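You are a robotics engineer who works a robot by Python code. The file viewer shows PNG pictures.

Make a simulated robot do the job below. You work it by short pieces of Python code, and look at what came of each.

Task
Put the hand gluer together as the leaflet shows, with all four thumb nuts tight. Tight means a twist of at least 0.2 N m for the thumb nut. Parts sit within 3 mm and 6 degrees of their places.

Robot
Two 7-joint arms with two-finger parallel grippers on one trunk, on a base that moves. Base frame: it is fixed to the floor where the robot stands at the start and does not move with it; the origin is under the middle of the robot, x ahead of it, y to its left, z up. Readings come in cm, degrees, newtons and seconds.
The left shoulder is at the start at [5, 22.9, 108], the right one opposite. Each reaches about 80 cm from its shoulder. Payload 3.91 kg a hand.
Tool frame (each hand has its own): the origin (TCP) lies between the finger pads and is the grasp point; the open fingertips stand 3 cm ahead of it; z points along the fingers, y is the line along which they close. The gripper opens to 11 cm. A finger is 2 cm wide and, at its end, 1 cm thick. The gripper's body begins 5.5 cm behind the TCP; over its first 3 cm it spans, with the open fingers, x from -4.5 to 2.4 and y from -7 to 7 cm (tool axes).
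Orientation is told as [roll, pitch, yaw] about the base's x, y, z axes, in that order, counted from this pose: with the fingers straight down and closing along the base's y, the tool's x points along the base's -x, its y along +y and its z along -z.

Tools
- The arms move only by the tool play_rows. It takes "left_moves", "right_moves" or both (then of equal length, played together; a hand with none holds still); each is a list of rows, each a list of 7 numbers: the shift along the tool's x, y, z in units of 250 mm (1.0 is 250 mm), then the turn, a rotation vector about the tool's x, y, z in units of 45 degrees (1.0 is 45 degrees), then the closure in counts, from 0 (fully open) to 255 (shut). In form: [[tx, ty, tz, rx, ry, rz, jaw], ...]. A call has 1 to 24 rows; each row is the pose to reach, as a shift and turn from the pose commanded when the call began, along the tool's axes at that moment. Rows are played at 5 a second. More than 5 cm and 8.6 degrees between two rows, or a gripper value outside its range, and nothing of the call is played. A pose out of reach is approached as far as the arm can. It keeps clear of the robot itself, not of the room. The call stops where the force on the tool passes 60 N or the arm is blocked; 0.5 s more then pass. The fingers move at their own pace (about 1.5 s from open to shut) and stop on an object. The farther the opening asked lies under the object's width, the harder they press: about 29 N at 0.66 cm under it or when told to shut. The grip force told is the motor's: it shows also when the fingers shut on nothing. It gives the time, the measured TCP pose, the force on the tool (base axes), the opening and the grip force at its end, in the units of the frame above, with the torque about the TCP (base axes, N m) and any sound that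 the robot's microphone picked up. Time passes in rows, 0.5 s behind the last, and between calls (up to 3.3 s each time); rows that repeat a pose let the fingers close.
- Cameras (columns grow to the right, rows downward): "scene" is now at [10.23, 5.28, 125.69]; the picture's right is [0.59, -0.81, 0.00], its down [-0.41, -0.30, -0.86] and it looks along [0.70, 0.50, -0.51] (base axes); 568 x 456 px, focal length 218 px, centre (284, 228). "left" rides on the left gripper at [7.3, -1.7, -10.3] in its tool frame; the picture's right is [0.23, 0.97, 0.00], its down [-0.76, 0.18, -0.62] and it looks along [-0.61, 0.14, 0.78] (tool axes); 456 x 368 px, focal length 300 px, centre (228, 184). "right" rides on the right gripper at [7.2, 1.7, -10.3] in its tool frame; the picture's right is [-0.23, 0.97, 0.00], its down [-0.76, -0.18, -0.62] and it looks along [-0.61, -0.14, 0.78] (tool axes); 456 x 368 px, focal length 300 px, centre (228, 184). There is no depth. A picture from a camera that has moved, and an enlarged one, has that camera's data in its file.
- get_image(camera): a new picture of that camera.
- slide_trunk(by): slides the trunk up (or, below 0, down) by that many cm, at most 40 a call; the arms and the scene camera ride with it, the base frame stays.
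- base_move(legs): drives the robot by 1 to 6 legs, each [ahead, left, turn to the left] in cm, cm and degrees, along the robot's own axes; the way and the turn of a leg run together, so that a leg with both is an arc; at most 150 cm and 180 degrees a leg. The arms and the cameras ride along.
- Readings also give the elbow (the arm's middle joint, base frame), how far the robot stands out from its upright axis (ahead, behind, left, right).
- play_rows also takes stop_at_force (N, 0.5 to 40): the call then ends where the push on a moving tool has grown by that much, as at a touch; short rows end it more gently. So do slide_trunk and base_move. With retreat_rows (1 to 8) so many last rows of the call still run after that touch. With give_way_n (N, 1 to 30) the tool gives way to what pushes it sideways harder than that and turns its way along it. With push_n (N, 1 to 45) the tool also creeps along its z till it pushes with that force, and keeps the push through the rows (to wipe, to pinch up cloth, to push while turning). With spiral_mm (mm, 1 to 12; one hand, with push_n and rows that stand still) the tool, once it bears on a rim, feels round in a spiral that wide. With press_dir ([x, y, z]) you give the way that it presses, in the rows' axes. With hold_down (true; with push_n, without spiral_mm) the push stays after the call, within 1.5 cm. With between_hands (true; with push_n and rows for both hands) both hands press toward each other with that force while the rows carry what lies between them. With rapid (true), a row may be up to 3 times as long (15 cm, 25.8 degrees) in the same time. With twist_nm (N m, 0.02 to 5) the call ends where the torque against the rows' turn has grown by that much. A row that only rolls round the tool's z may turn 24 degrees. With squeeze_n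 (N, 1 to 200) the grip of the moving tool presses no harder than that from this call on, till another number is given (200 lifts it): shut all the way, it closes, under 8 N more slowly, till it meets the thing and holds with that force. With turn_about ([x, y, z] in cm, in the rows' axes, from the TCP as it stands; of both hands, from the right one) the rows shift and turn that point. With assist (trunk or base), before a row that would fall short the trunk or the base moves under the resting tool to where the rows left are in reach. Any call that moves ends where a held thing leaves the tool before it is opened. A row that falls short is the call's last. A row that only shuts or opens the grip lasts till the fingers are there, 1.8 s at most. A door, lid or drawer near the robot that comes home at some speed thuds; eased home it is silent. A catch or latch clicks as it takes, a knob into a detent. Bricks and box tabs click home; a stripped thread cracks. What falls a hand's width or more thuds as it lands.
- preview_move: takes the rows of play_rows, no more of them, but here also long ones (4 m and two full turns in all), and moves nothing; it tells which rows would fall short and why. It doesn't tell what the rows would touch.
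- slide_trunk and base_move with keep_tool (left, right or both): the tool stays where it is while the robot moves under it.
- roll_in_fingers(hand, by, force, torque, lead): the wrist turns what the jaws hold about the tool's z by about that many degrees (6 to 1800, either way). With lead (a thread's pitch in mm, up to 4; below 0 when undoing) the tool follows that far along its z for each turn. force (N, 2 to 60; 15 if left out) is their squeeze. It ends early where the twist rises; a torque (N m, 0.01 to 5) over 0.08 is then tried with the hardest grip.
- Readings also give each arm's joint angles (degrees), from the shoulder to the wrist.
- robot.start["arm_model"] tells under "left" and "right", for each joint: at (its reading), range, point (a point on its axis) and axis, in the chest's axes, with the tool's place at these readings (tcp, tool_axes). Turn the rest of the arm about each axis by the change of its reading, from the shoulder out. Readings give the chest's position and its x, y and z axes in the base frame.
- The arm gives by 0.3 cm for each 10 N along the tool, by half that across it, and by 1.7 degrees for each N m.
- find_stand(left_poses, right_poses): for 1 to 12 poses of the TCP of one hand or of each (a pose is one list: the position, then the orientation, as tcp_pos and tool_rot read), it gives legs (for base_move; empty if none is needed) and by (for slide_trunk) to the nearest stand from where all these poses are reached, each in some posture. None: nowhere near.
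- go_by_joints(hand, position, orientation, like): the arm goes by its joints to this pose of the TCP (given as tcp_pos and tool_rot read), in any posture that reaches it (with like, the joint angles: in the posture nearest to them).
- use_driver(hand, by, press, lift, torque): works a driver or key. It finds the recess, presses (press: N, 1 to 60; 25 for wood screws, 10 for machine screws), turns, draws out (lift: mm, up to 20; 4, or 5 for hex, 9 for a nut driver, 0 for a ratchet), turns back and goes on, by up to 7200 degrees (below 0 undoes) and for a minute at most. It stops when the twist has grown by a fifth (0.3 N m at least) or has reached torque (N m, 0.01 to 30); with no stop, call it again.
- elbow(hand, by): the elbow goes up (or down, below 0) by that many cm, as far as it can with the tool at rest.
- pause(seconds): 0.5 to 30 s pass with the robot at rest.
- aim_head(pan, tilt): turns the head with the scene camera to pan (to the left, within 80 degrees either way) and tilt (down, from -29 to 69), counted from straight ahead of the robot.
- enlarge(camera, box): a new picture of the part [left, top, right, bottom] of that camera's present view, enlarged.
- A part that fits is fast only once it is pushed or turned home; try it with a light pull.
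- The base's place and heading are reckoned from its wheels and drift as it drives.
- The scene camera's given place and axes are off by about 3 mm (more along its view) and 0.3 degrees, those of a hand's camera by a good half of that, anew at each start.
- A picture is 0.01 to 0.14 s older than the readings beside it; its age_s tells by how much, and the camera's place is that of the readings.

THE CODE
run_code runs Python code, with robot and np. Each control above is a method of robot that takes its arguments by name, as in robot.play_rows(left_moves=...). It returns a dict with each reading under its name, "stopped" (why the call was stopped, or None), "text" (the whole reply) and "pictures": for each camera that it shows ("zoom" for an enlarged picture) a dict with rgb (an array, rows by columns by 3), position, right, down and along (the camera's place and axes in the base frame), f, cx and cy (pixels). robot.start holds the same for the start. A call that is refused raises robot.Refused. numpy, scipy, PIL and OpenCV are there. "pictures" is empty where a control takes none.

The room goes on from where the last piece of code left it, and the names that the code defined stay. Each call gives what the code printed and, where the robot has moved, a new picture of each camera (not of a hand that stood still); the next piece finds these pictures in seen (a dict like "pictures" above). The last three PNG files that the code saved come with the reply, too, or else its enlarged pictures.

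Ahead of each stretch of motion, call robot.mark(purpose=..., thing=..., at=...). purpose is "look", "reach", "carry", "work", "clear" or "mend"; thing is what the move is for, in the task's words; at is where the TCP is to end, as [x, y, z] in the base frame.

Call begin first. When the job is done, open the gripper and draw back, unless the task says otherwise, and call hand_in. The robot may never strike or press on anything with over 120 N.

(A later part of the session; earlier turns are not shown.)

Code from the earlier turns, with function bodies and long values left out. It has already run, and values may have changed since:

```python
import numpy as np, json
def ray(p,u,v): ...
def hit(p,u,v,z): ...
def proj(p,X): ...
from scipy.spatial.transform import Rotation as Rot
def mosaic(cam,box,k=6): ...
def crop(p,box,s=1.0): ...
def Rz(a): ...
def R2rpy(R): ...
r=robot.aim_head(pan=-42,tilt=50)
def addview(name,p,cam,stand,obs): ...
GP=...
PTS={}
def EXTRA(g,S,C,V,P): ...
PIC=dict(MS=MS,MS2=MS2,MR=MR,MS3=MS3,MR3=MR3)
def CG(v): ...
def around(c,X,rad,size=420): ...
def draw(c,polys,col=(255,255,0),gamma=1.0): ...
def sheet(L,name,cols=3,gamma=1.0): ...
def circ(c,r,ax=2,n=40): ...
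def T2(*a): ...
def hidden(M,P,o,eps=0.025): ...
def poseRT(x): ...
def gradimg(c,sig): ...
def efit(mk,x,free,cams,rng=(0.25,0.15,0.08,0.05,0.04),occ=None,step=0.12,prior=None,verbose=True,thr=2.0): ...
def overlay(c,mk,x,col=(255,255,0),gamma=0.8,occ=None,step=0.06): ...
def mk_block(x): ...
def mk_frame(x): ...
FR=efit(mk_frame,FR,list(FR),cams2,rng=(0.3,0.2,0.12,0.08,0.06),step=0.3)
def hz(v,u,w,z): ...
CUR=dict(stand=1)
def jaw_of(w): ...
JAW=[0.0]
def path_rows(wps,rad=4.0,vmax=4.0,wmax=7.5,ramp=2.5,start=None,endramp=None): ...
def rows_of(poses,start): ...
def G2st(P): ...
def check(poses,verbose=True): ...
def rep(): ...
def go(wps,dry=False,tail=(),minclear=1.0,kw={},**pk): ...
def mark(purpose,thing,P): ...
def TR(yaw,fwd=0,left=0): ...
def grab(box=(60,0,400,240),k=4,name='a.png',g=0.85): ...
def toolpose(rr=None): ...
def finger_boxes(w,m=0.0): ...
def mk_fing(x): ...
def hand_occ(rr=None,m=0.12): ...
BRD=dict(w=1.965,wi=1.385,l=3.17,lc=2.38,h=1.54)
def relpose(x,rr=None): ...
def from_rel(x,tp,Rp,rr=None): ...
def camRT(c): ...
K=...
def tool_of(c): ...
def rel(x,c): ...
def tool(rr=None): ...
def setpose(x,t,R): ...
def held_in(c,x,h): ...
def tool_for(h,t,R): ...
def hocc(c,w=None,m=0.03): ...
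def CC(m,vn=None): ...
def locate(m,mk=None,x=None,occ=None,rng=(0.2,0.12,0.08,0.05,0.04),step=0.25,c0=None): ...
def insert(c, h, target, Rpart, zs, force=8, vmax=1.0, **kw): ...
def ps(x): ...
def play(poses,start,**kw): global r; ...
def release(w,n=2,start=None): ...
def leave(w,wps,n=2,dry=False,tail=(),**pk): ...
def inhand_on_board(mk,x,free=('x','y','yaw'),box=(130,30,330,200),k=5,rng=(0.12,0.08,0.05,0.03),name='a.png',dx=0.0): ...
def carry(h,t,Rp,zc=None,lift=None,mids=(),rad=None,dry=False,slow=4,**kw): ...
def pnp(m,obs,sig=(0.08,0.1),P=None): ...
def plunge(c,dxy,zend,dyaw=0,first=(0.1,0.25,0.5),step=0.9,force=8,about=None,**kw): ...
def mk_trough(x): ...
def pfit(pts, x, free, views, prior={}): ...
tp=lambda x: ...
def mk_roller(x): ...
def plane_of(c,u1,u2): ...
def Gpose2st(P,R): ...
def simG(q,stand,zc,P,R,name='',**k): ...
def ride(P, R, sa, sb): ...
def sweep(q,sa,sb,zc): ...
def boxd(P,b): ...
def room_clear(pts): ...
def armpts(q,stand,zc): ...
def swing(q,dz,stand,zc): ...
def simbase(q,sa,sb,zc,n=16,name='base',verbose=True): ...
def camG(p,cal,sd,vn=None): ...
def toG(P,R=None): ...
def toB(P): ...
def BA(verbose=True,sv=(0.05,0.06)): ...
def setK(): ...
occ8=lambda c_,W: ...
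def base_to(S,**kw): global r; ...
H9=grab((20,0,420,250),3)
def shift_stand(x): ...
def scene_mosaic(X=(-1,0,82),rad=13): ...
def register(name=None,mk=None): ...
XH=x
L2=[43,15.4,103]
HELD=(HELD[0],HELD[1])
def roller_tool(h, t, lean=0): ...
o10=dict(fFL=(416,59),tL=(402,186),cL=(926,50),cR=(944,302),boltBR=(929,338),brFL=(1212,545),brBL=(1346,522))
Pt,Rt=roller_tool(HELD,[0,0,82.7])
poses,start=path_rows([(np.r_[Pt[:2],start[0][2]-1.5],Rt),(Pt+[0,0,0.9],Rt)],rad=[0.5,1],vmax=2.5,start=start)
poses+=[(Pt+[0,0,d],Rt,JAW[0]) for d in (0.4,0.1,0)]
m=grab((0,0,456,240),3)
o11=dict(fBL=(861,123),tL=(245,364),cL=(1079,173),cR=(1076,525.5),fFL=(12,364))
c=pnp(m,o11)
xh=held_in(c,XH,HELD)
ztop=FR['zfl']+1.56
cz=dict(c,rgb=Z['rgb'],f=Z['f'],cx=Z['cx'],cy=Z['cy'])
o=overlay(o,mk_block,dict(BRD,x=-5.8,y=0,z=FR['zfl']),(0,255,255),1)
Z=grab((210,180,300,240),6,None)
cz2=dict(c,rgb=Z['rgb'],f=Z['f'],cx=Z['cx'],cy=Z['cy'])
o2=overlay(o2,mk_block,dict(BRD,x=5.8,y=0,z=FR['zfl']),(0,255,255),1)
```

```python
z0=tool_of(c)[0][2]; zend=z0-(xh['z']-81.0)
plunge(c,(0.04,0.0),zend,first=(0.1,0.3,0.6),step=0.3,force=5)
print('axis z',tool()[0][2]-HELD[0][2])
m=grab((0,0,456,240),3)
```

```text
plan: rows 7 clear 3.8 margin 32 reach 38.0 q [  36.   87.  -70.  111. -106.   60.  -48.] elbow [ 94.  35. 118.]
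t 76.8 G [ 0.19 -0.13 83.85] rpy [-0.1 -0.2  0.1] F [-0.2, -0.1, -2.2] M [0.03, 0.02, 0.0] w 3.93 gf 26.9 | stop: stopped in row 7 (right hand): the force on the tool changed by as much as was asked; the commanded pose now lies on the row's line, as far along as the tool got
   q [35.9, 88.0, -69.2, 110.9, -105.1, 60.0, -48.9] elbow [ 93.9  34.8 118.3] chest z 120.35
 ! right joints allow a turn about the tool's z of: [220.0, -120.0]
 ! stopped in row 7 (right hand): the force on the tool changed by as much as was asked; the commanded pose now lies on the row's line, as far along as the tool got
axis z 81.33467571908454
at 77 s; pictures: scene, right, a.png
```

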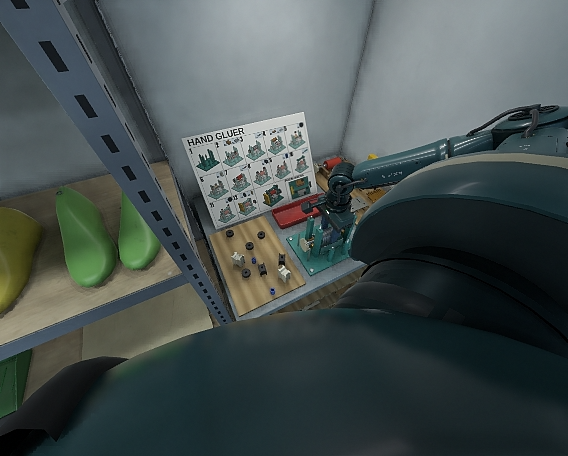

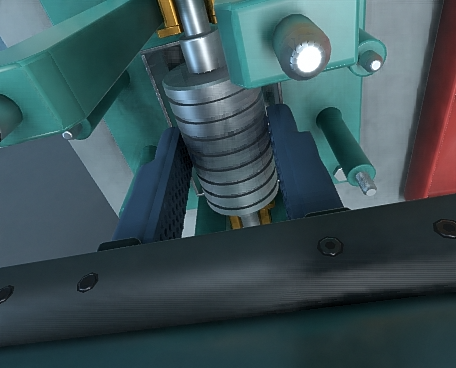

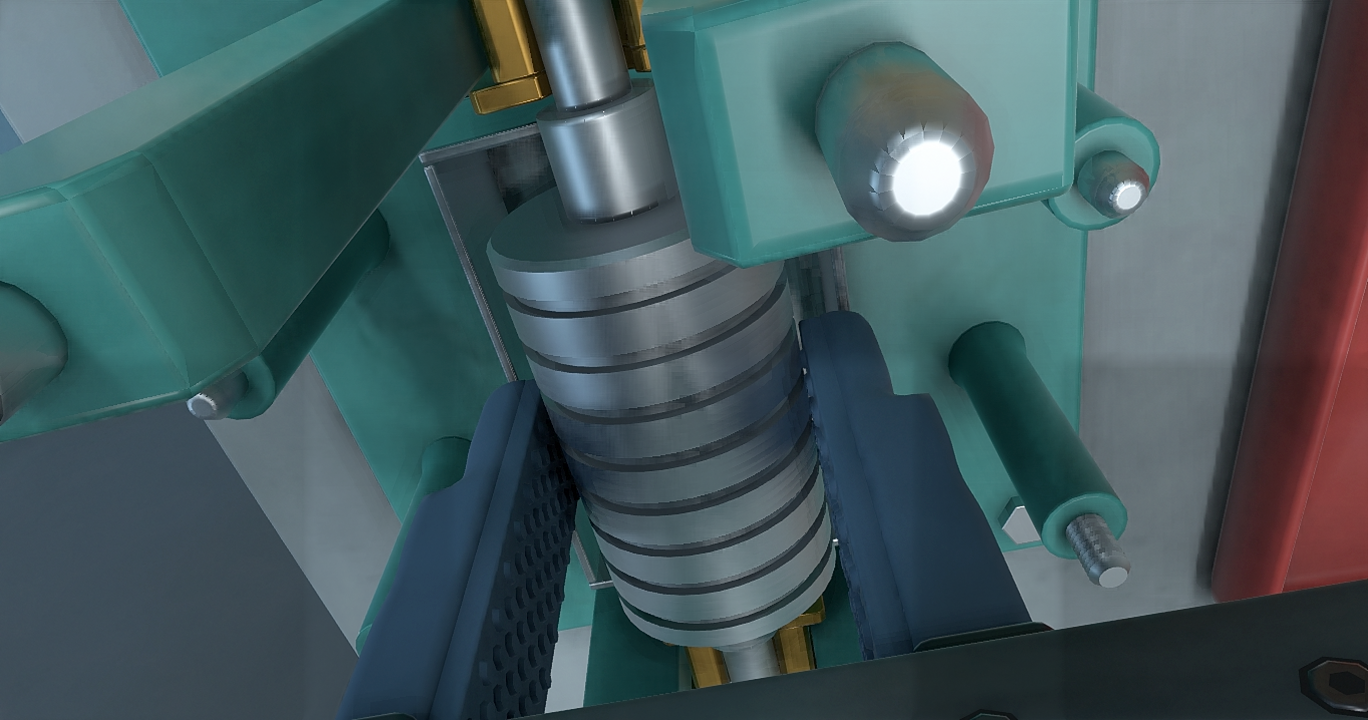

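```python
def mk_plate(x):
    a,b0,b1,t=x['a'],x['b0'],x['b1'],x['t']; k=0.4; E=[]
    for z in (0,-t): E+=[[(-a+k,-b0,z),(a-k,-b0,z)],[(a,-b0+k,z),(a,b1-k,z)],[(-a,-b0+k,z),(-a,b1-k,z)]]+([] if x.get('comb') else [[(-a+k,b1,z),(a-k,b1,z)]])
    if x.get('comb'):
        for i in range(9):
            u=(i-4)*x['pit']; E+=[[(u-0.15,x['b1']+0.2,0),(u-0.15,x['b2'],0),(u+0.15,x['b2'],0),(u+0.15,x['b1']+0.2,0)]]
    return dict(edges=E,occ=[(-a,a,-b0,b1,-t,0)],rings=[((s*2.7,0,0),2,x['rh']) for s in (1,-1)])
tb=dict(a=3.95,b0=1.3,b1=4.0,t=0.35,rh=0.39,x=20.01,y=8.155,z=78.07,yaw=-0.6)
ct=[CG(v) for v in ('MS','MS2','MR','H6','H8')]
def occ_multi(cs_,ws):
    fs={id(c_):hocc(c_,w,0.2) for c_,w in zip(cs_,ws) if w}
    return lambda c_,W: fs[id(c_)](c_,W) if id(c_) in fs else np.zeros(len(W),bool)
tb=efit(mk_plate,tb,['x','y','yaw','a','b0','b1','t','rh','z'],ct,rng=(0.25,0.15,0.1,0.06,0.04),occ=occ_multi(ct,[0,0,11,1.95,5.2]))
cb_=dict(tb,comb=1,pit=0.8,b1=2.9,b2=4.5,x=30.82,y=8.04)
CUR_=CUR['stand']; CUR['stand']=2; c9=pnp(H9,dict(brFR=(196.5,411.5),brBR=(343.5,364),combH2=(41.5,606)),sig=(0.15,0.1)); CUR['stand']=CUR_
ct2=[CG(v) for v in ('MS','MS2','MS3','MR','H6')]+[c9]
print(hit(c9,177,570,78.07)-[30.82,8.04,0],hit(c9,142,598,78.07)-[30.82,8.04,0],hit(c9,62,406,78.07)-[30.82,8.04,0],hit(c9,25,645,78.07)-[30.82,8.04,0])
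cb_=efit(mk_plate,cb_,['x','y','yaw','a','b0','b1','b2','pit','t','rh'],ct2,rng=(0.15,0.1,0.06,0.04),occ=occ_multi(ct2,[0,0,0,11,1.95,5.2]))
sheet([overlay(around(ct[4],[20,9.5,78],5.2,600),mk_plate,tb,step=0.15),overlay(around(ct2[0],[30.8,9.5,78],5.2,600),mk_plate,cb_,step=0.15)],'a.png',2)
```

```text
{'x': 20.048, 'y': 8.239, 'yaw': -0.558, 'a': 4.005, 'b0': 1.428, 'b1': 4.219, 't': 0.0, 'rh': 0.39, 'z': 77.989} n 1653 med 0.25
pnp [ 0.07  0.05  0.06 -0.01  0.01  0.01] {'brFR': [0.3, 0.3], 'brBR': [-0.1, -0.1], 'combH2': [-0.2, -0.2]}
[ 3.08477163  4.42100615 78.07      ] [ 3.66840932  2.86567756 78.07      ] [-3.31995713  4.48744393 78.07      ] [ 3.92004146 -1.3815019  78.07      ]
{'x': 30.882, 'y': 8.051, 'yaw': -0.509, 'a': 4.019, 'b0': 1.366, 'b1': -4.183, 'b2': 4.383, 'pit': 0.803, 't': 0.001, 'rh': 0.39} n 2067 med 0.57
at 77 s; pictures: a.png
```

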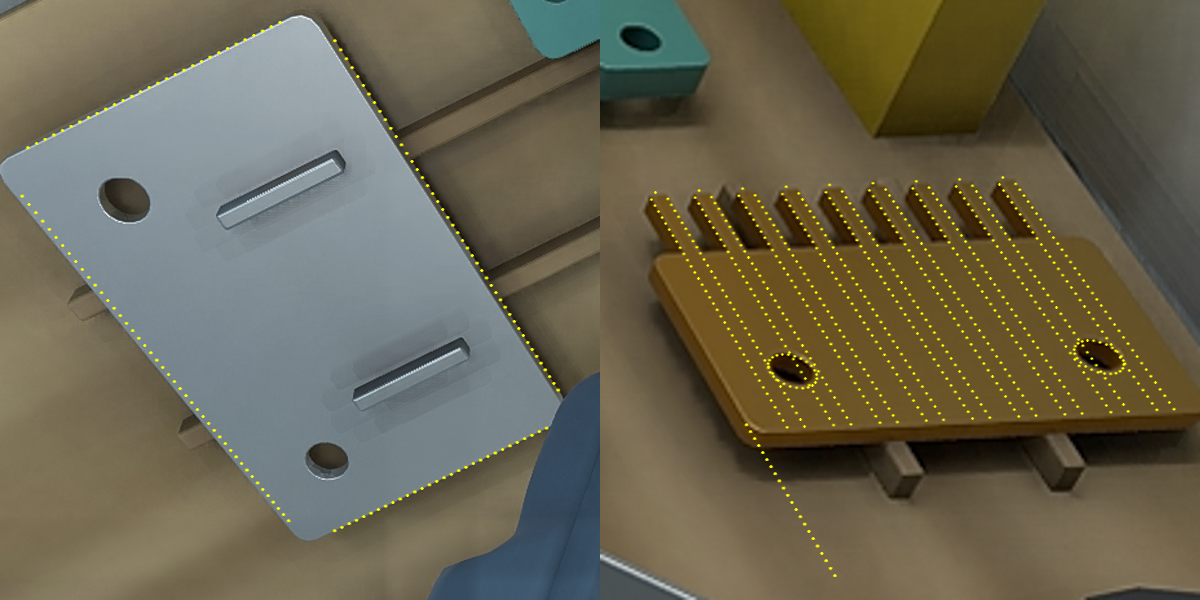

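```python
def hand_pts(w):
    P=[]
    for s in (1,-1):
        for x_ in (1,-1): P+=[(x_,s*w/2,3),(x_,s*(w/2+1),3),(x_,s*(w/2+1.55),0.4),(x_*1.3,s*(w/2+1.7),-5)]
        for x_ in (2.4,-2.4,0):
            for z in (-5.5,-10): P+=[(x_,s*max(5.9,w/2+1.6),z),(x_,s*3,z)]
        P+=[(-4.5,s*2,-6),(-4.5,s*2,-9)]
    for a in np.arange(0,360,30): P+=[(4*np.cos(np.radians(a)),4*np.sin(np.radians(a)),-11),(5.8*np.cos(np.radians(a)),5.8*np.sin(np.radians(a)),-19)]
    for a in (-1.6,1.6):
        for b in (-1.6,1.6):
            for d in (0.3,-3): P.append(K['o']+K['R']@[a,b,d])
    return np.array(P,float)
OBST={'guard':(33.6,35.7,13.9,21.6,76,88.6)}
def hand_clear(poses,extra=None):
    out={}
    for P,R,J in poses:
        W=hand_pts(11*(1-J/255))@R.T+P
        if extra is not None: W=np.vstack([W,np.array(extra)@R.T+P])
        d={'wall':(38-W[:,0]).min(),'leaflet':min([(22.2+0.49*(w[2]-76.7)-w[1])*0.9 for w in W if w[0]<12.5 and w[2]<105]+[99])}
        for k,b in OBST.items(): d[k]=min(boxd(w,b) for w in W)
        for k,v in d.items(): out[k]=min(out.get(k,99),round(float(v),1))
    print('hand clear',out); return out
cbo=dict(x=30.825,y=8.04,z=78.07,yaw=-0.62,rh=0.39)
Rg=Rz(cbo['yaw'])@TR(-90,20); tip=np.array([cbo['x'],cbo['y']+0.7,77.56]); Pg=tip-3*Rg[:,2]
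P0_,R0_=tool()
mark('clear','grooved roller',P0_+[0,0,12])
pre,start=release(4.9,1); play(pre,start)
mark('reach','brass comb',Pg)
wps=[(P0_+[0,0,8],R0_),(P0_+[0,0,12.5],TR(-5)),([24,6,94],TR(-80,17),jaw_of(8.5)),(Pg-Rg[:,2]*5+[-0.5,0,0],Rg,jaw_of(9.2)),(Pg-Rg[:,2]*2.5,Rg)]
poses=go(wps,rad=[1,2.5,5,1.5,1],dry=True,endramp=3); hand_clear(poses)
```

```text
t 77.5 G [ 0.2  -0.12 83.86] rpy [-0.1 -0.2  0.1] F [-0.3, -0.4, 0.4] M [0.01, 0.01, -0.01] w 4.93 gf 0.1 | stop: None
   q [35.9, 88.0, -69.2, 110.8, -105.1, 60.0, -49.0] elbow [ 93.9  34.8 118.3] chest z 120.35
 ! right joints allow a turn about the tool's z of: [220.0, -120.0]
plan: rows 19 clear 2.2 margin 25 reach 57.7 q [ 42.  84. -89.  46. -40.  40. -46.] elbow [ 93.  36. 117.]
hand clear {'wall': 0.9, 'leaflet': 19.2, 'guard': 5.1}
at 77 s; pictures: scene, right
```

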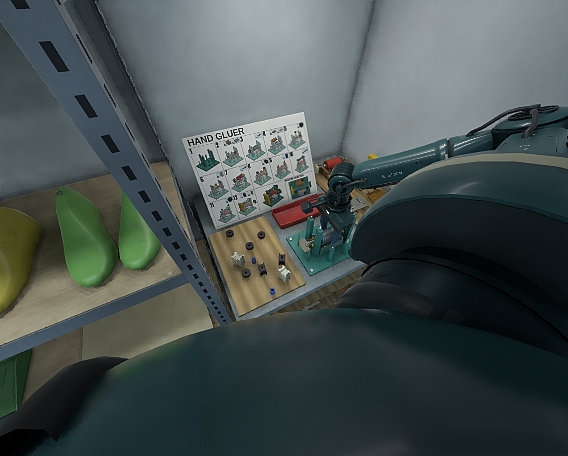

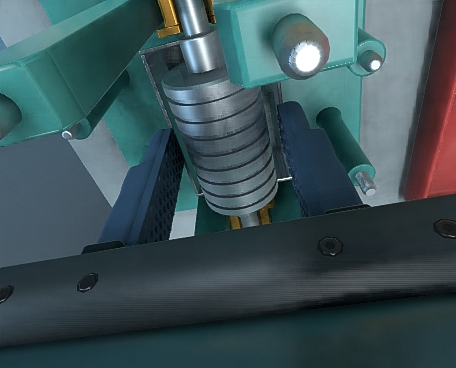

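```python
A=[];b=[]
for c_,u in ((CG('MS'),(1413,0)),(CG('MS3'),(800,2)),(CG('MS2'),(1257,0)),(c9,(1190,508)),(c9,(1060,415))):
    d=ray(c_,*u); n=np.array([d[1],-d[0]]); n/=np.linalg.norm(n); A.append(n); b.append(n@c_['position'][:2])
w=np.linalg.lstsq(np.array(A),np.array(b),rcond=None)[0]; print('wall corner',w,np.array(A)@w-b)
print('bench edge',hit(c9,480,528,76.2),hit(c9,0,692,76.2),hit(c9,780,425,76.2))
go(wps,rad=[1,2.5,5,1.5,1],endramp=3)
m=grab((0,0,456,240),3)
```

```text
wall corner [38.21346803 43.27346148] [ 0.00121712 -0.09381203  0.02484145  0.02594036  0.04258651]
bench edge [37.48160694 22.14482371 76.2       ] [37.40050592  3.39155822 76.2       ] [37.51275597 34.39121044 76.2       ]
plan: rows 19 clear 2.2 margin 25 reach 57.7 q [ 42.  84. -89.  46. -40.  40. -46.] elbow [ 93.  36. 117.]
t 81.8 G [30.77  6.82 82.55] rpy [ -0.3  20.2 -90.8] F [-0.2, 0.1, -0.4] M [-0.01, -0.01, -0.03] w 9.17 gf 0.1 | stop: None
   q [39.2, 83.9, -84.8, 45.1, -40.0, 40.3, -46.0] elbow [ 93.2  36.  116.6] chest z 120.36
 ! right joints allow a turn about the tool's z of: [220.0, -120.0]
at 82 s; pictures: scene, right, a.png
```

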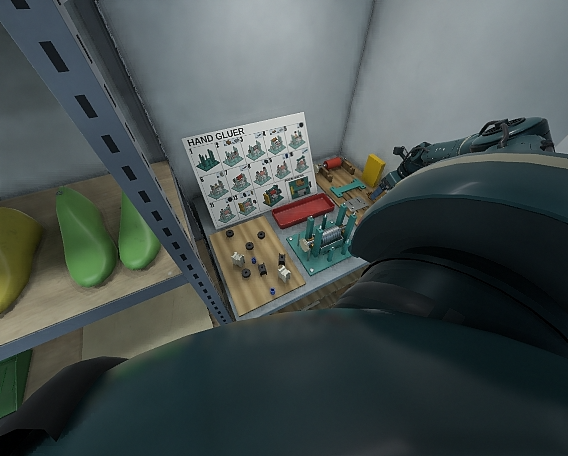

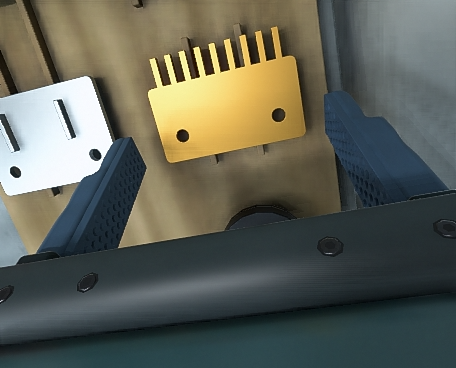

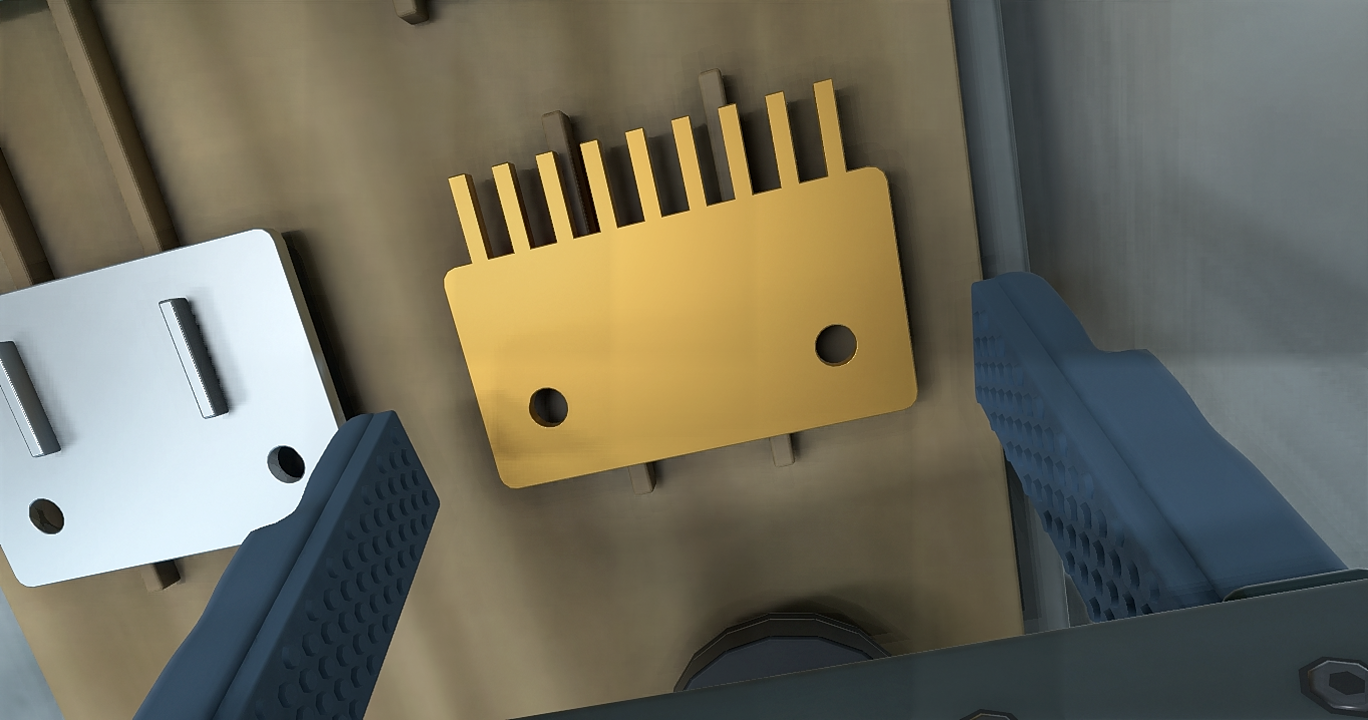

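```python
o12=dict(combH1=(548.5,407.5),combH2=(836,345),tabH1=(46.5,516),tabH2=(286,464.5))
c=pnp(m,o12); addview('H12',m,'right',CUR['stand'],o12); PIC['H12']=m
for uv in [(470,263),(846,172),(450,177),(832,80),(445,285),(916,395)]: print((Rz(0.62)@(hit(c,*uv,78.07)-[cbo['x'],cbo['y'],0])).round(2),end=' ')
print()
go([(Pg,Rg,jaw_of(8.9))],vmax=1.0,start=tool_of(c),tail=[jaw_of(7.0)])
print(Pg)
m=grab((60,0,400,220),4)
```

```text
pnp [ 0.05 -0.08 -0.04  0.03  0.    0.04] {'combH1': [-0.2, -0.3], 'combH2': [0.2, 0.4], 'tabH1': [-0.1, 0.2], 'tabH2': [0.1, -0.4]}
[-3.41  2.8  78.07] [ 3.34  2.79 78.07] [-3.33  4.24 78.07] [ 3.34  4.21 78.07] [-3.97  2.53 78.07] [ 3.95 -1.17 78.07] 
plan: rows 6 clear 2.1 margin 36 reach 59.0 q [ 38.  78. -85.  38. -38.  41. -49.] elbow [ 92.  38. 114.]
t 83.6 G [30.76  7.85 80.38] rpy [ -0.   19.8 -90.5] F [-0.4, -0.4, 0.6] M [0.0, 0.02, -0.02] w 7.95 gf 28.2 | stop: None
   q [38.4, 78.0, -84.2, 36.9, -38.8, 41.9, -48.6] elbow [ 92.3  37.3 114. ] chest z 120.36
 ! right joints allow a turn about the tool's z of: [230.0, -120.0]
[30.81389717  7.71399964 80.37907786]
at 84 s; pictures: scene, right, a.png
```

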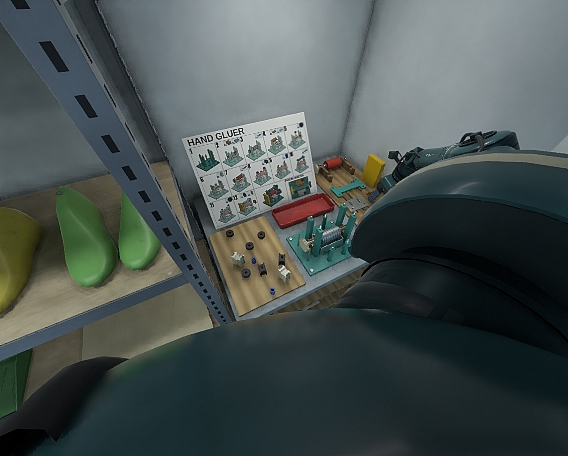

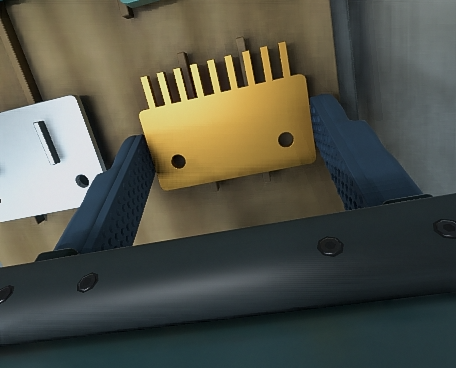

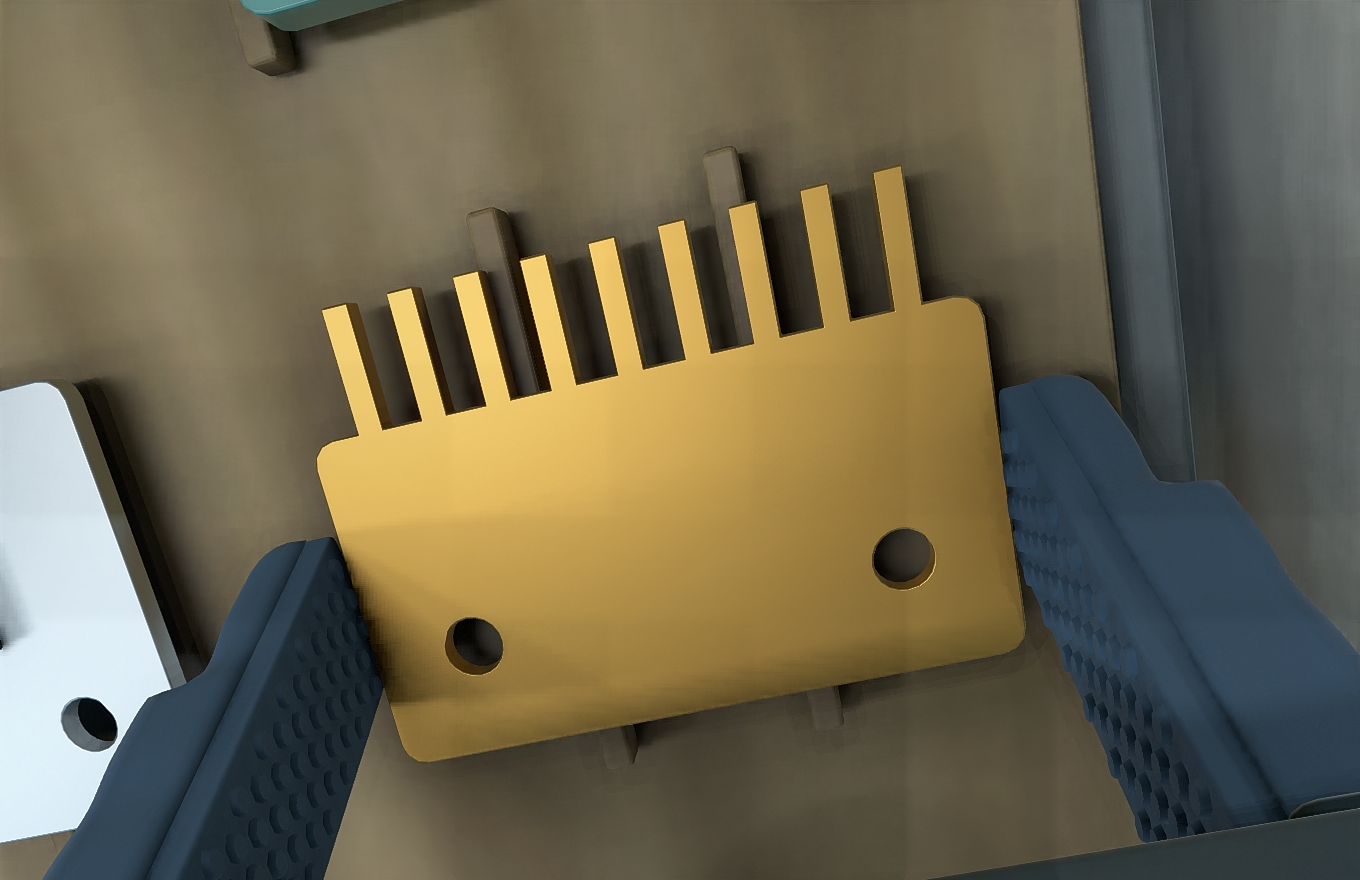

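```python
def mk_plate(x):
    a,b0,b1=x['a'],x['b0'],x['b1']; k=0.4
    E=[[(-a+k,-b0,0),(a-k,-b0,0)],[(a,-b0+k,0),(a,b1-k,0)],[(-a,-b0+k,0),(-a,b1-k,0)]]+([] if x.get('comb') else [[(-a+k,b1,0),(a-k,b1,0)]])
    if x.get('comb'):
        for i in range(9):
            u=(i-4)*0.8; E+=[[(u-0.15,x['b1']+0.1,0),(u-0.15,x['b2'],0),(u+0.15,x['b2'],0),(u+0.15,x['b1']+0.1,0)]]
    return dict(edges=E,rings=[((s*2.7,0,0),2,x['rh']) for s in (1,-1)])
c=CC(m); PL=dict(a=4.0,b0=1.4,b1=2.8,b2=4.22,rh=0.38,comb=1)
hp=lambda x:dict(a=(-2.7,0,0),b=(2.7,0,0),c=(-3.35,4.22,0),d=(3.35,4.22,0))
x=pfit(hp,dict(PL,**{k:cbo[k] for k in ('x','y','z','yaw')}),['x','y','z','yaw'],[(c,dict(a=(474.5,646),b=(903.5,558.5),c=(323,309),d=(902,166)))])
x=efit(mk_plate,x,['x','y','z','yaw','rh','b0','a','b2'],[c],rng=(0.05,0.03,0.02),step=0.08,occ=hocc(c))
XH=x; HELD=rel(x,c); print(HELD[0],Rot.from_matrix(HELD[1]).as_euler('xyz',degrees=True))
P0_,R0_=tool(); ZPT=FR['zpt']
Pt,Rt=tool_for(HELD,[0,5.8,GP['zs']+0.4+0.55],Rz(180)); print(Pt,R2rpy(Rt))
def yawed(a): return Rz(a)@R0_
wps=[(P0_+[-0.3,0,3],R0_),([26.5,8,90],R0_),([17,12,93.5],yawed(75)),([3,12,93],yawed(165)),(Pt+[0,0,3],Rt),(Pt+[0,0,1.0],Rt)]
poses,start=path_rows(wps,rad=[1,3,5,4,1.5,1]); poses+=[(Pt+[0,0,d],Rt,JAW[0]) for d in (0.5,0.2,0)]
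ex=[HELD[0]+HELD[1]@np.array(p_) for p_ in [(a_,b_,-0.4) for a_ in (-4,0,4) for b_ in (-1.4,4.3)]]
OBST.update(frameL=(-6.4,-5.2,-3.2,3.2,76,91.1),frameR=(5.2,6.4,-3.2,3.2,76,91.1))
check(poses); hand_clear(poses,ex); hand_clear(poses[:-4],ex)
```

```text
{'x': 30.762, 'y': 8.028, 'z': 78.046, 'yaw': -0.552} [-0.5 -0.7  0.2  0.1  0.   0.7  0.2 -0.1]
{'x': 30.756, 'y': 8.017, 'z': 78.06, 'yaw': -0.453, 'rh': 0.369, 'b0': 1.386, 'a': 3.982, 'b2': 4.227} n 520 med 0.27
[-6.26988704e-01  3.32399812e-04  2.23789328e+00] [ 1.60169825e+02 -7.35005403e-03  8.99178370e+01]
[-2.79628541e-04  5.96935863e+00  8.73045720e+01] [-2.22793343e-02  1.98301645e+01  8.99126578e+01]
plan: rows 31 clear 2.3 margin 17 reach 58.7 q [  60.   72.  -79.   85.  -89.   89. -153.] elbow [ 90.  42. 115.]
hand clear {'wall': 1.4, 'leaflet': 11.2, 'guard': 1.6, 'frameL': 1.1, 'frameR': 0.9}
hand clear {'wall': 1.4, 'leaflet': 11.2, 'guard': 1.6, 'frameL': 1.1, 'frameR': 0.9}
at 84 s; pictures: none, as the robot has not moved
```

```python
mark('carry','brass comb',Pt-[0,0,1.6])
A_=(np.array([25.5,8.5,90.5]),yawed(28))
p1,start=path_rows([(P0_+[-0.3,0,2.5],R0_),([29,8,86],yawed(6)),A_],rad=[1,2,1],endramp=1.2)
p2,_=path_rows([([15,12,93.5],yawed(90)),([3,11,92.5],yawed(165)),(Pt+[0,0.3,2.2],Rt),(Pt+[0,0,0.9],Rt)],rad=[5,4,1,1],start=A_,ramp=1.2,endramp=1.2,wmax=8.4)
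p2+=[(Pt+[0,0,d],Rt,JAW[0]) for d in (0.4,0.1,0)]
print(len(p1),len(p2)); check(p1+p2); hand_clear(p1+p2,ex)
assert len(p2)<=24
play(p1,start); play(p2,A_)
m=grab((0,0,456,240),3)
```

```text
6 23
plan: rows 29 clear 2.3 margin 18 reach 58.7 q [  59.   72.  -78.   85.  -89.   89. -153.] elbow [ 90.  42. 115.]
hand clear {'wall': 1.4, 'leaflet': 11.5, 'guard': 1.5, 'frameL': 1.1, 'frameR': 0.8}
t 85.3 G [25.46  8.37 90.68] rpy [  0.2  19.5 -62.2] F [-0.7, 0.0, -0.8] M [-0.01, -0.01, -0.02] w 7.93 gf 27.8 | stop: None
   q [48.0, 92.3, -77.4, 58.8, -54.2, 54.5, -59.3] elbow [ 94.6  33.4 120.2] chest z 120.36
 ! right joints allow a turn about the tool's z of: [230.0, -110.0]
t 90.1 G [ 0.09  5.78 87.29] rpy [-0.3 20.2 90.1] F [-0.6, -0.6, -0.6] M [0.06, -0.03, -0.01] w 7.93 gf 27.9 | stop: None
   q [61.0, 72.0, -80.3, 85.1, -88.3, 89.4, -153.6] elbow [ 90.2  41.8 115. ] chest z 120.22
 ! right joints allow a turn about the tool's z of: [320.0, -10.0]
at 90 s; pictures: scene, right, a.png
```

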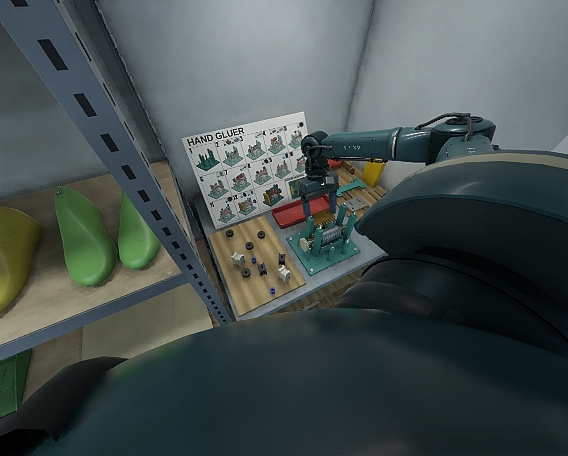

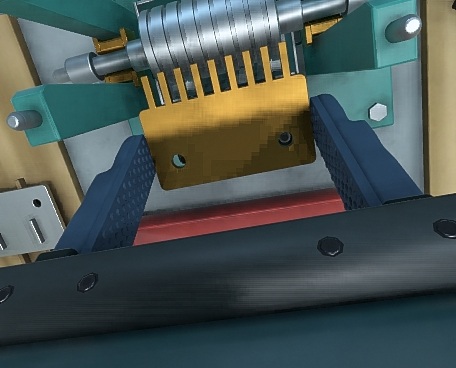

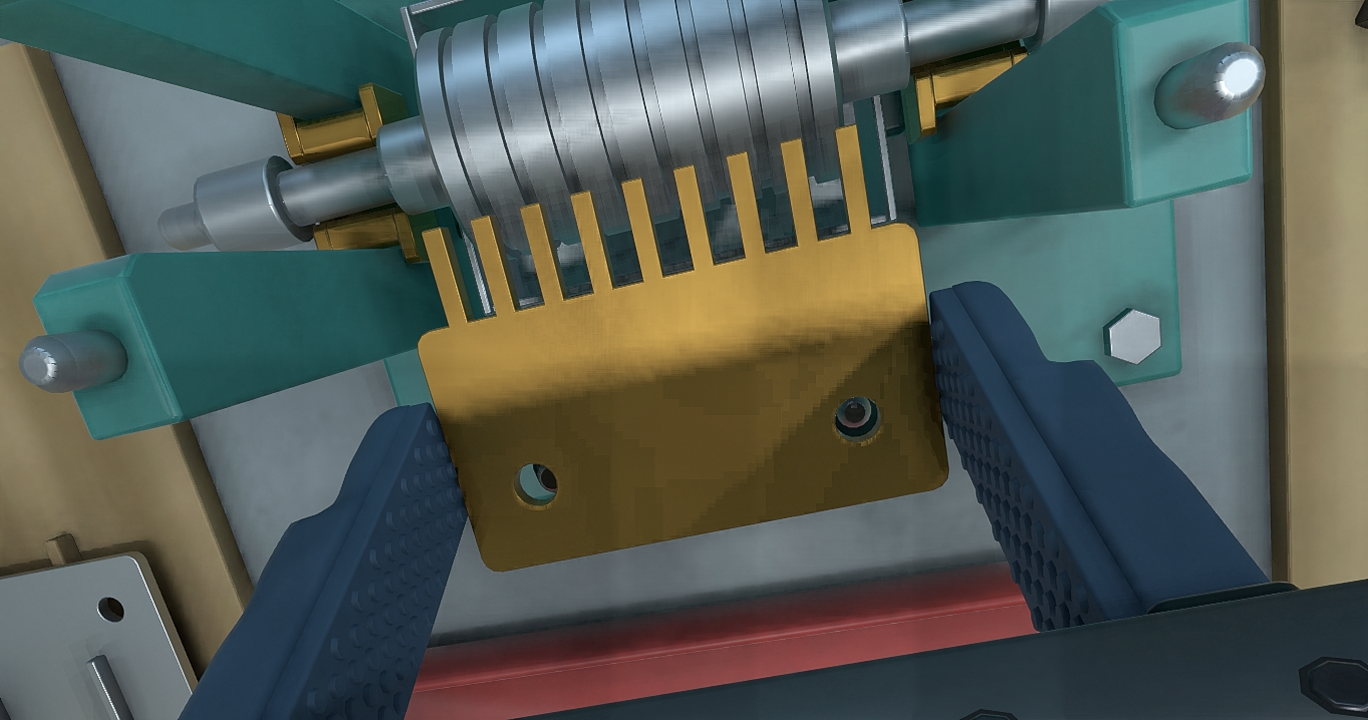

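```python
def zoomc(c,X,half=22,k=6):
    u=proj(c,X); s=300.3/c['f']; u0=(u-[c['cx'],c['cy']])*s+[228,184]
    Z=mosaic('right',[u0[0]-half,u0[1]-half,u0[0]+half,u0[1]+half],k); return dict(c,rgb=Z['rgb'],f=Z['f'],cx=Z['cx'],cy=Z['cy'])
def big(z,s): return crop(z,[0,0,z['rgb'].shape[1],z['rgb'].shape[0]],s)
o13=dict(fBL=(1241,74),fBR=(37,363),boltBL=(1135.5,336.5),cL=(854.5,412),tabH1=(110.5,609))
c=pnp(m,o13); addview('H13',m,'right',CUR['stand'],o13); PIC['H13']=m
xh=held_in(c,XH,HELD); print(ps(xh))
x2=efit(mk_plate,xh,['x','y','z','yaw'],[c],rng=(0.05,0.03,0.02),step=0.08,occ=hocc(c))
L=[]
for n,rt in (('cR',0.19),('cL',0.13)):
    z=big(zoomc(c,PTS[n],14),3.5); L.append(draw(overlay(z,mk_plate,x2,gamma=0.55),[circ(PTS[n],rt),circ(PTS[n]-[0,0,0.25],0.3)],(255,0,0)))
sheet(L,'a.png',2)
```

```text
pnp [ 0.05  0.09  0.07  0.06 -0.02  0.04] {'fBL': [-0.1, 0.2], 'fBR': [-0.0, 0.2], 'boltBL': [0.2, 0.2], 'cL': [0.7, -1.3], 'tabH1': [-0.5, -0.2]}
{'x': 0.073, 'y': 5.702, 'z': 84.924, 'rx': 0.376, 'ry': 0.214, 'yaw': -179.803}
{'x': 0.069, 'y': 5.708, 'z': 84.913, 'yaw': -179.783} n 495 med 0.23
at 90 s; pictures: a.png
```

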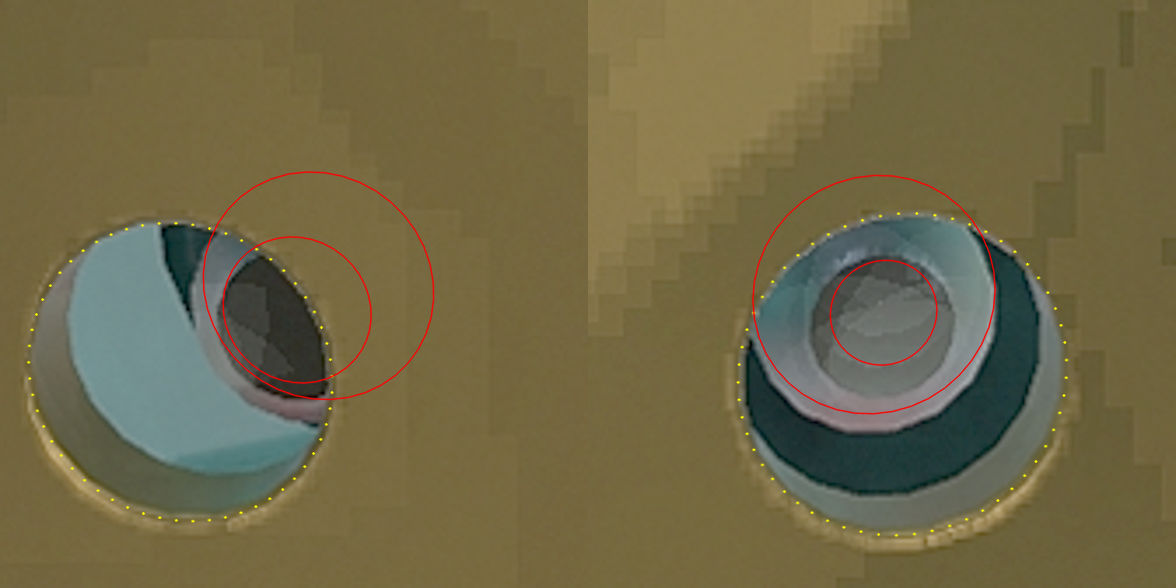

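```python
z0=tool_of(c)[0][2]; zend=z0-(x2['z']-83.1)
plunge(c,(-0.085,0.125),zend,dyaw=-0.2,about=[x2['x'],x2['y'],0],first=(0.05,0.15,0.35,0.6),step=0.3,force=5)
m=grab((0,0,456,240),3); print(ps(held_in(CC(m),XH,HELD)))
```

```text
plan: rows 9 clear 10.0 margin 18 reach 48.4 q [  60.   70.  -81.   83.  -89.   87. -154.] elbow [ 90.  43. 114.]
t 92.3 G [-0.2   6.01 86.25] rpy [-0.3 20.  90. ] F [2.6, -0.9, -2.0] M [0.02, -0.07, 0.03] w 7.93 gf 28.0 | stop: stopped in row 8 (right hand): the force on the tool changed by as much as was asked; the commanded pose now lies on the row's line, as far along as the tool got
   q [60.1, 70.8, -80.6, 83.6, -88.8, 88.2, -154.0] elbow [ 89.9  42.4 114.4] chest z 120.21
 ! right joints allow a turn about the tool's z of: [320.0, -10.0]
 ! stopped in row 8 (right hand): the force on the tool changed by as much as was asked; the commanded pose now lies on the row's line, as far along as the tool got
{'x': -0.186, 'y': 5.837, 'z': 83.928, 'rx': 0.186, 'ry': 0.274, 'yaw': -179.862}
at 92 s; pictures: scene, right, a.png
```

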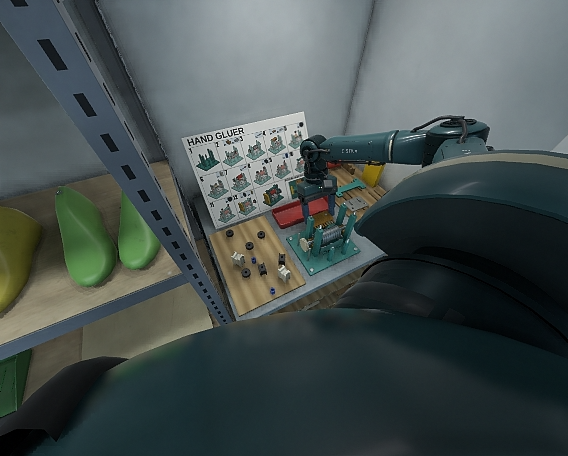

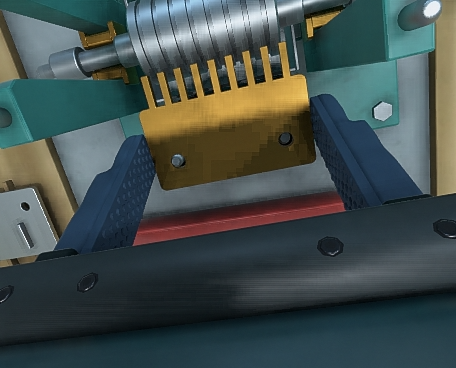

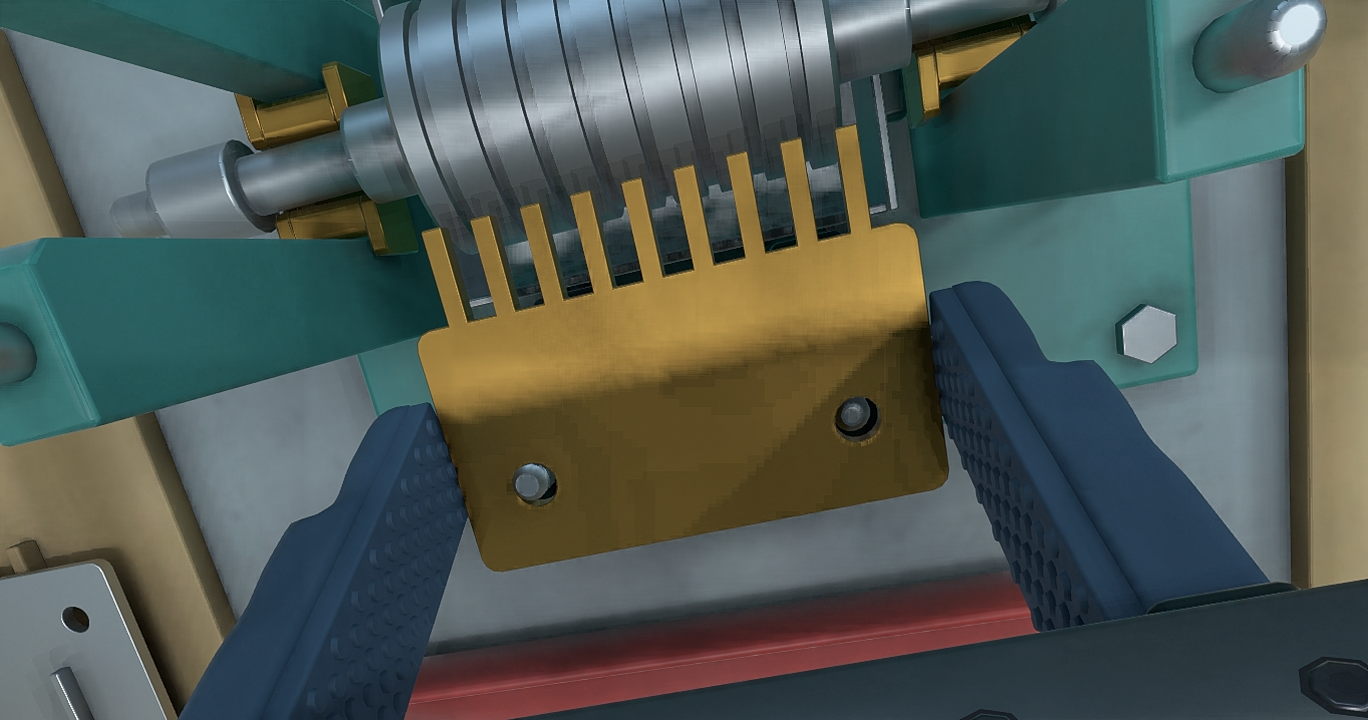

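```python
c=CC(m); z0=tool_of(c)[0][2]
plunge(c,(0.09,-0.03),z0-0.85,first=(0.05,0.2,0.4),step=0.2,force=7)
m=grab((0,0,456,240),3); c=CC(m); print(ps(held_in(c,XH,HELD)))
```

```text
plan: rows 6 clear 10.2 margin 18 reach 48.3 q [  59.   70.  -81.   83.  -89.   87. -154.] elbow [ 90.  43. 114.]
t 94.3 G [-0.19  5.94 85.63] rpy [-0.1 20.  90.1] F [0.7, -1.3, 0.8] M [0.02, 0.04, 0.0] w 7.93 gf 28.0 | stop: stopped in row 6 (right hand): the force on the tool changed by as much as was asked; the commanded pose now lies on the row's line, as far along as the tool got
   q [59.5, 70.5, -80.7, 83.0, -88.8, 87.5, -154.3] elbow [ 89.8  42.4 114.3] chest z 120.21
 ! right joints allow a turn about the tool's z of: [320.0, -10.0]
 ! stopped in row 6 (right hand): the force on the tool changed by as much as was asked; the commanded pose now lies on the row's line, as far along as the tool got
{'x': -0.191, 'y': 5.763, 'z': 83.311, 'rx': 0.206, 'ry': 0.059, 'yaw': -179.78}
at 94 s; pictures: scene, right, a.png
```

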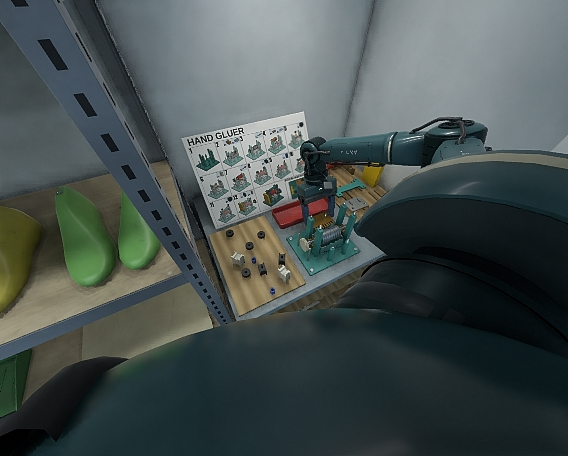

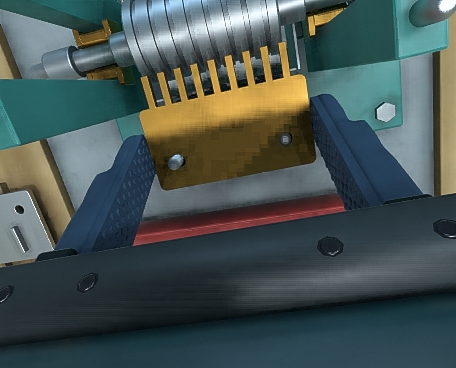

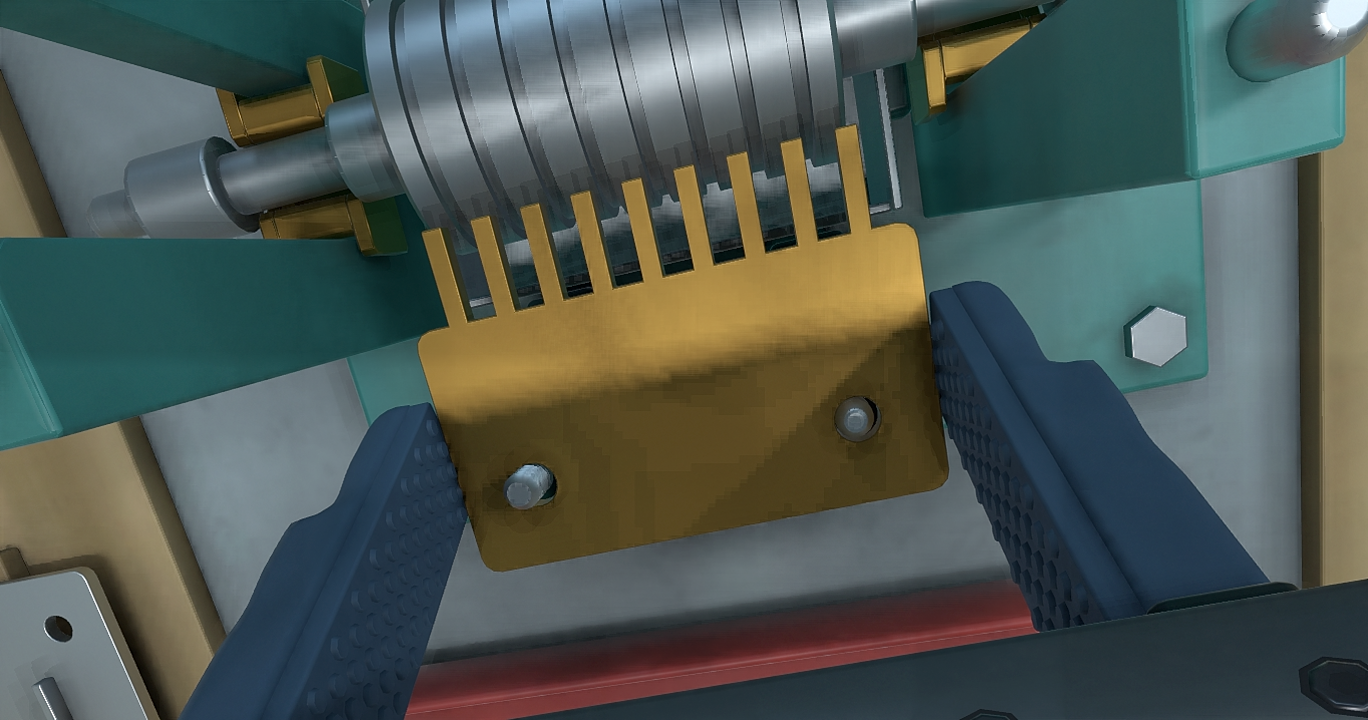

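```python
P0_,R0_=tool()
mark('clear','brass comb',P0_+[0,2,6])
pre,start=release(8.9,1); play(pre,start)
tbo=dict(x=20.01,y=8.155,z=78.07,yaw=-0.55)
Rg=Rz(tbo['yaw'])@TR(-90,15); tip=np.array([tbo['x'],tbo['y']+1.0,77.5]); Pg=tip-3*Rg[:,2]
mark('reach','steel table plate',Pg)
A_=(np.array([2,11,92.5]),TR(70,-12))
p1,start=path_rows([(P0_-R0_[:,2]*3,R0_),A_],rad=[1.5,1],endramp=1.2)
p2,_=path_rows([([14,12,93],TR(0,3),jaw_of(9.2)),(Pg-Rg[:,2]*5,Rg,jaw_of(9.3)),(Pg-Rg[:,2]*2.2,Rg)],rad=[5,1.5,1],start=A_,ramp=1.2,endramp=2.5,wmax=8.4)
print(len(p1),len(p2)); check(p1+p2); hand_clear(p1+p2)
sv=r; 
play(p1,start); play(p2,A_)
m=grab((0,0,456,240),3)
```

```text
t 94.8 G [-0.2   5.94 85.63] rpy [-0.  20.  90.1] F [-0.3, 0.4, 1.1] M [-0.01, 0.02, 0.0] w 8.93 gf 0.0 | stop: None
   q [59.4, 70.5, -80.6, 83.0, -88.8, 87.4, -154.4] elbow [ 89.8  42.4 114.3] chest z 120.22
 ! right joints allow a turn about the tool's z of: [320.0, -10.0]
6 22
plan: rows 28 clear 3.4 margin 18 reach 51.4 q [ 50.  89. -88.  73. -76.  38.  -6.] elbow [ 94.  35. 119.]
hand clear {'wall': 11.7, 'leaflet': 10.1, 'guard': 9.0, 'frameL': 1.0, 'frameR': 1.0}
t 96.5 G [ 2.12 11.19 92.52] rpy [-4.1 11.2 69.5] F [0.3, 0.1, -0.5] M [-0.02, -0.02, 0.02] w 8.93 gf 0.0 | stop: None
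   q [66.6, 72.2, -75.7, 80.1, -91.1, 91.8, -138.2] elbow [ 90.4  42.5 116. ] chest z 120.22
 ! right joints allow a turn about the tool's z of: [310.0, -30.0]
t 101.3 G [20.1   7.59 82.49] rpy [  0.   15.  -90.8] F [0.0, -0.2, -0.3] M [0.0, 0.01, 0.01] w 9.24 gf 0.1 | stop: None
   q [43.4, 89.2, -82.3, 73.2, -75.6, 38.0, -6.4] elbow [ 94.   34.3 118.6] chest z 120.22
 ! right joints allow a turn about the tool's z of: [170.0, -160.0]
at 101 s; pictures: scene, right, a.png
```

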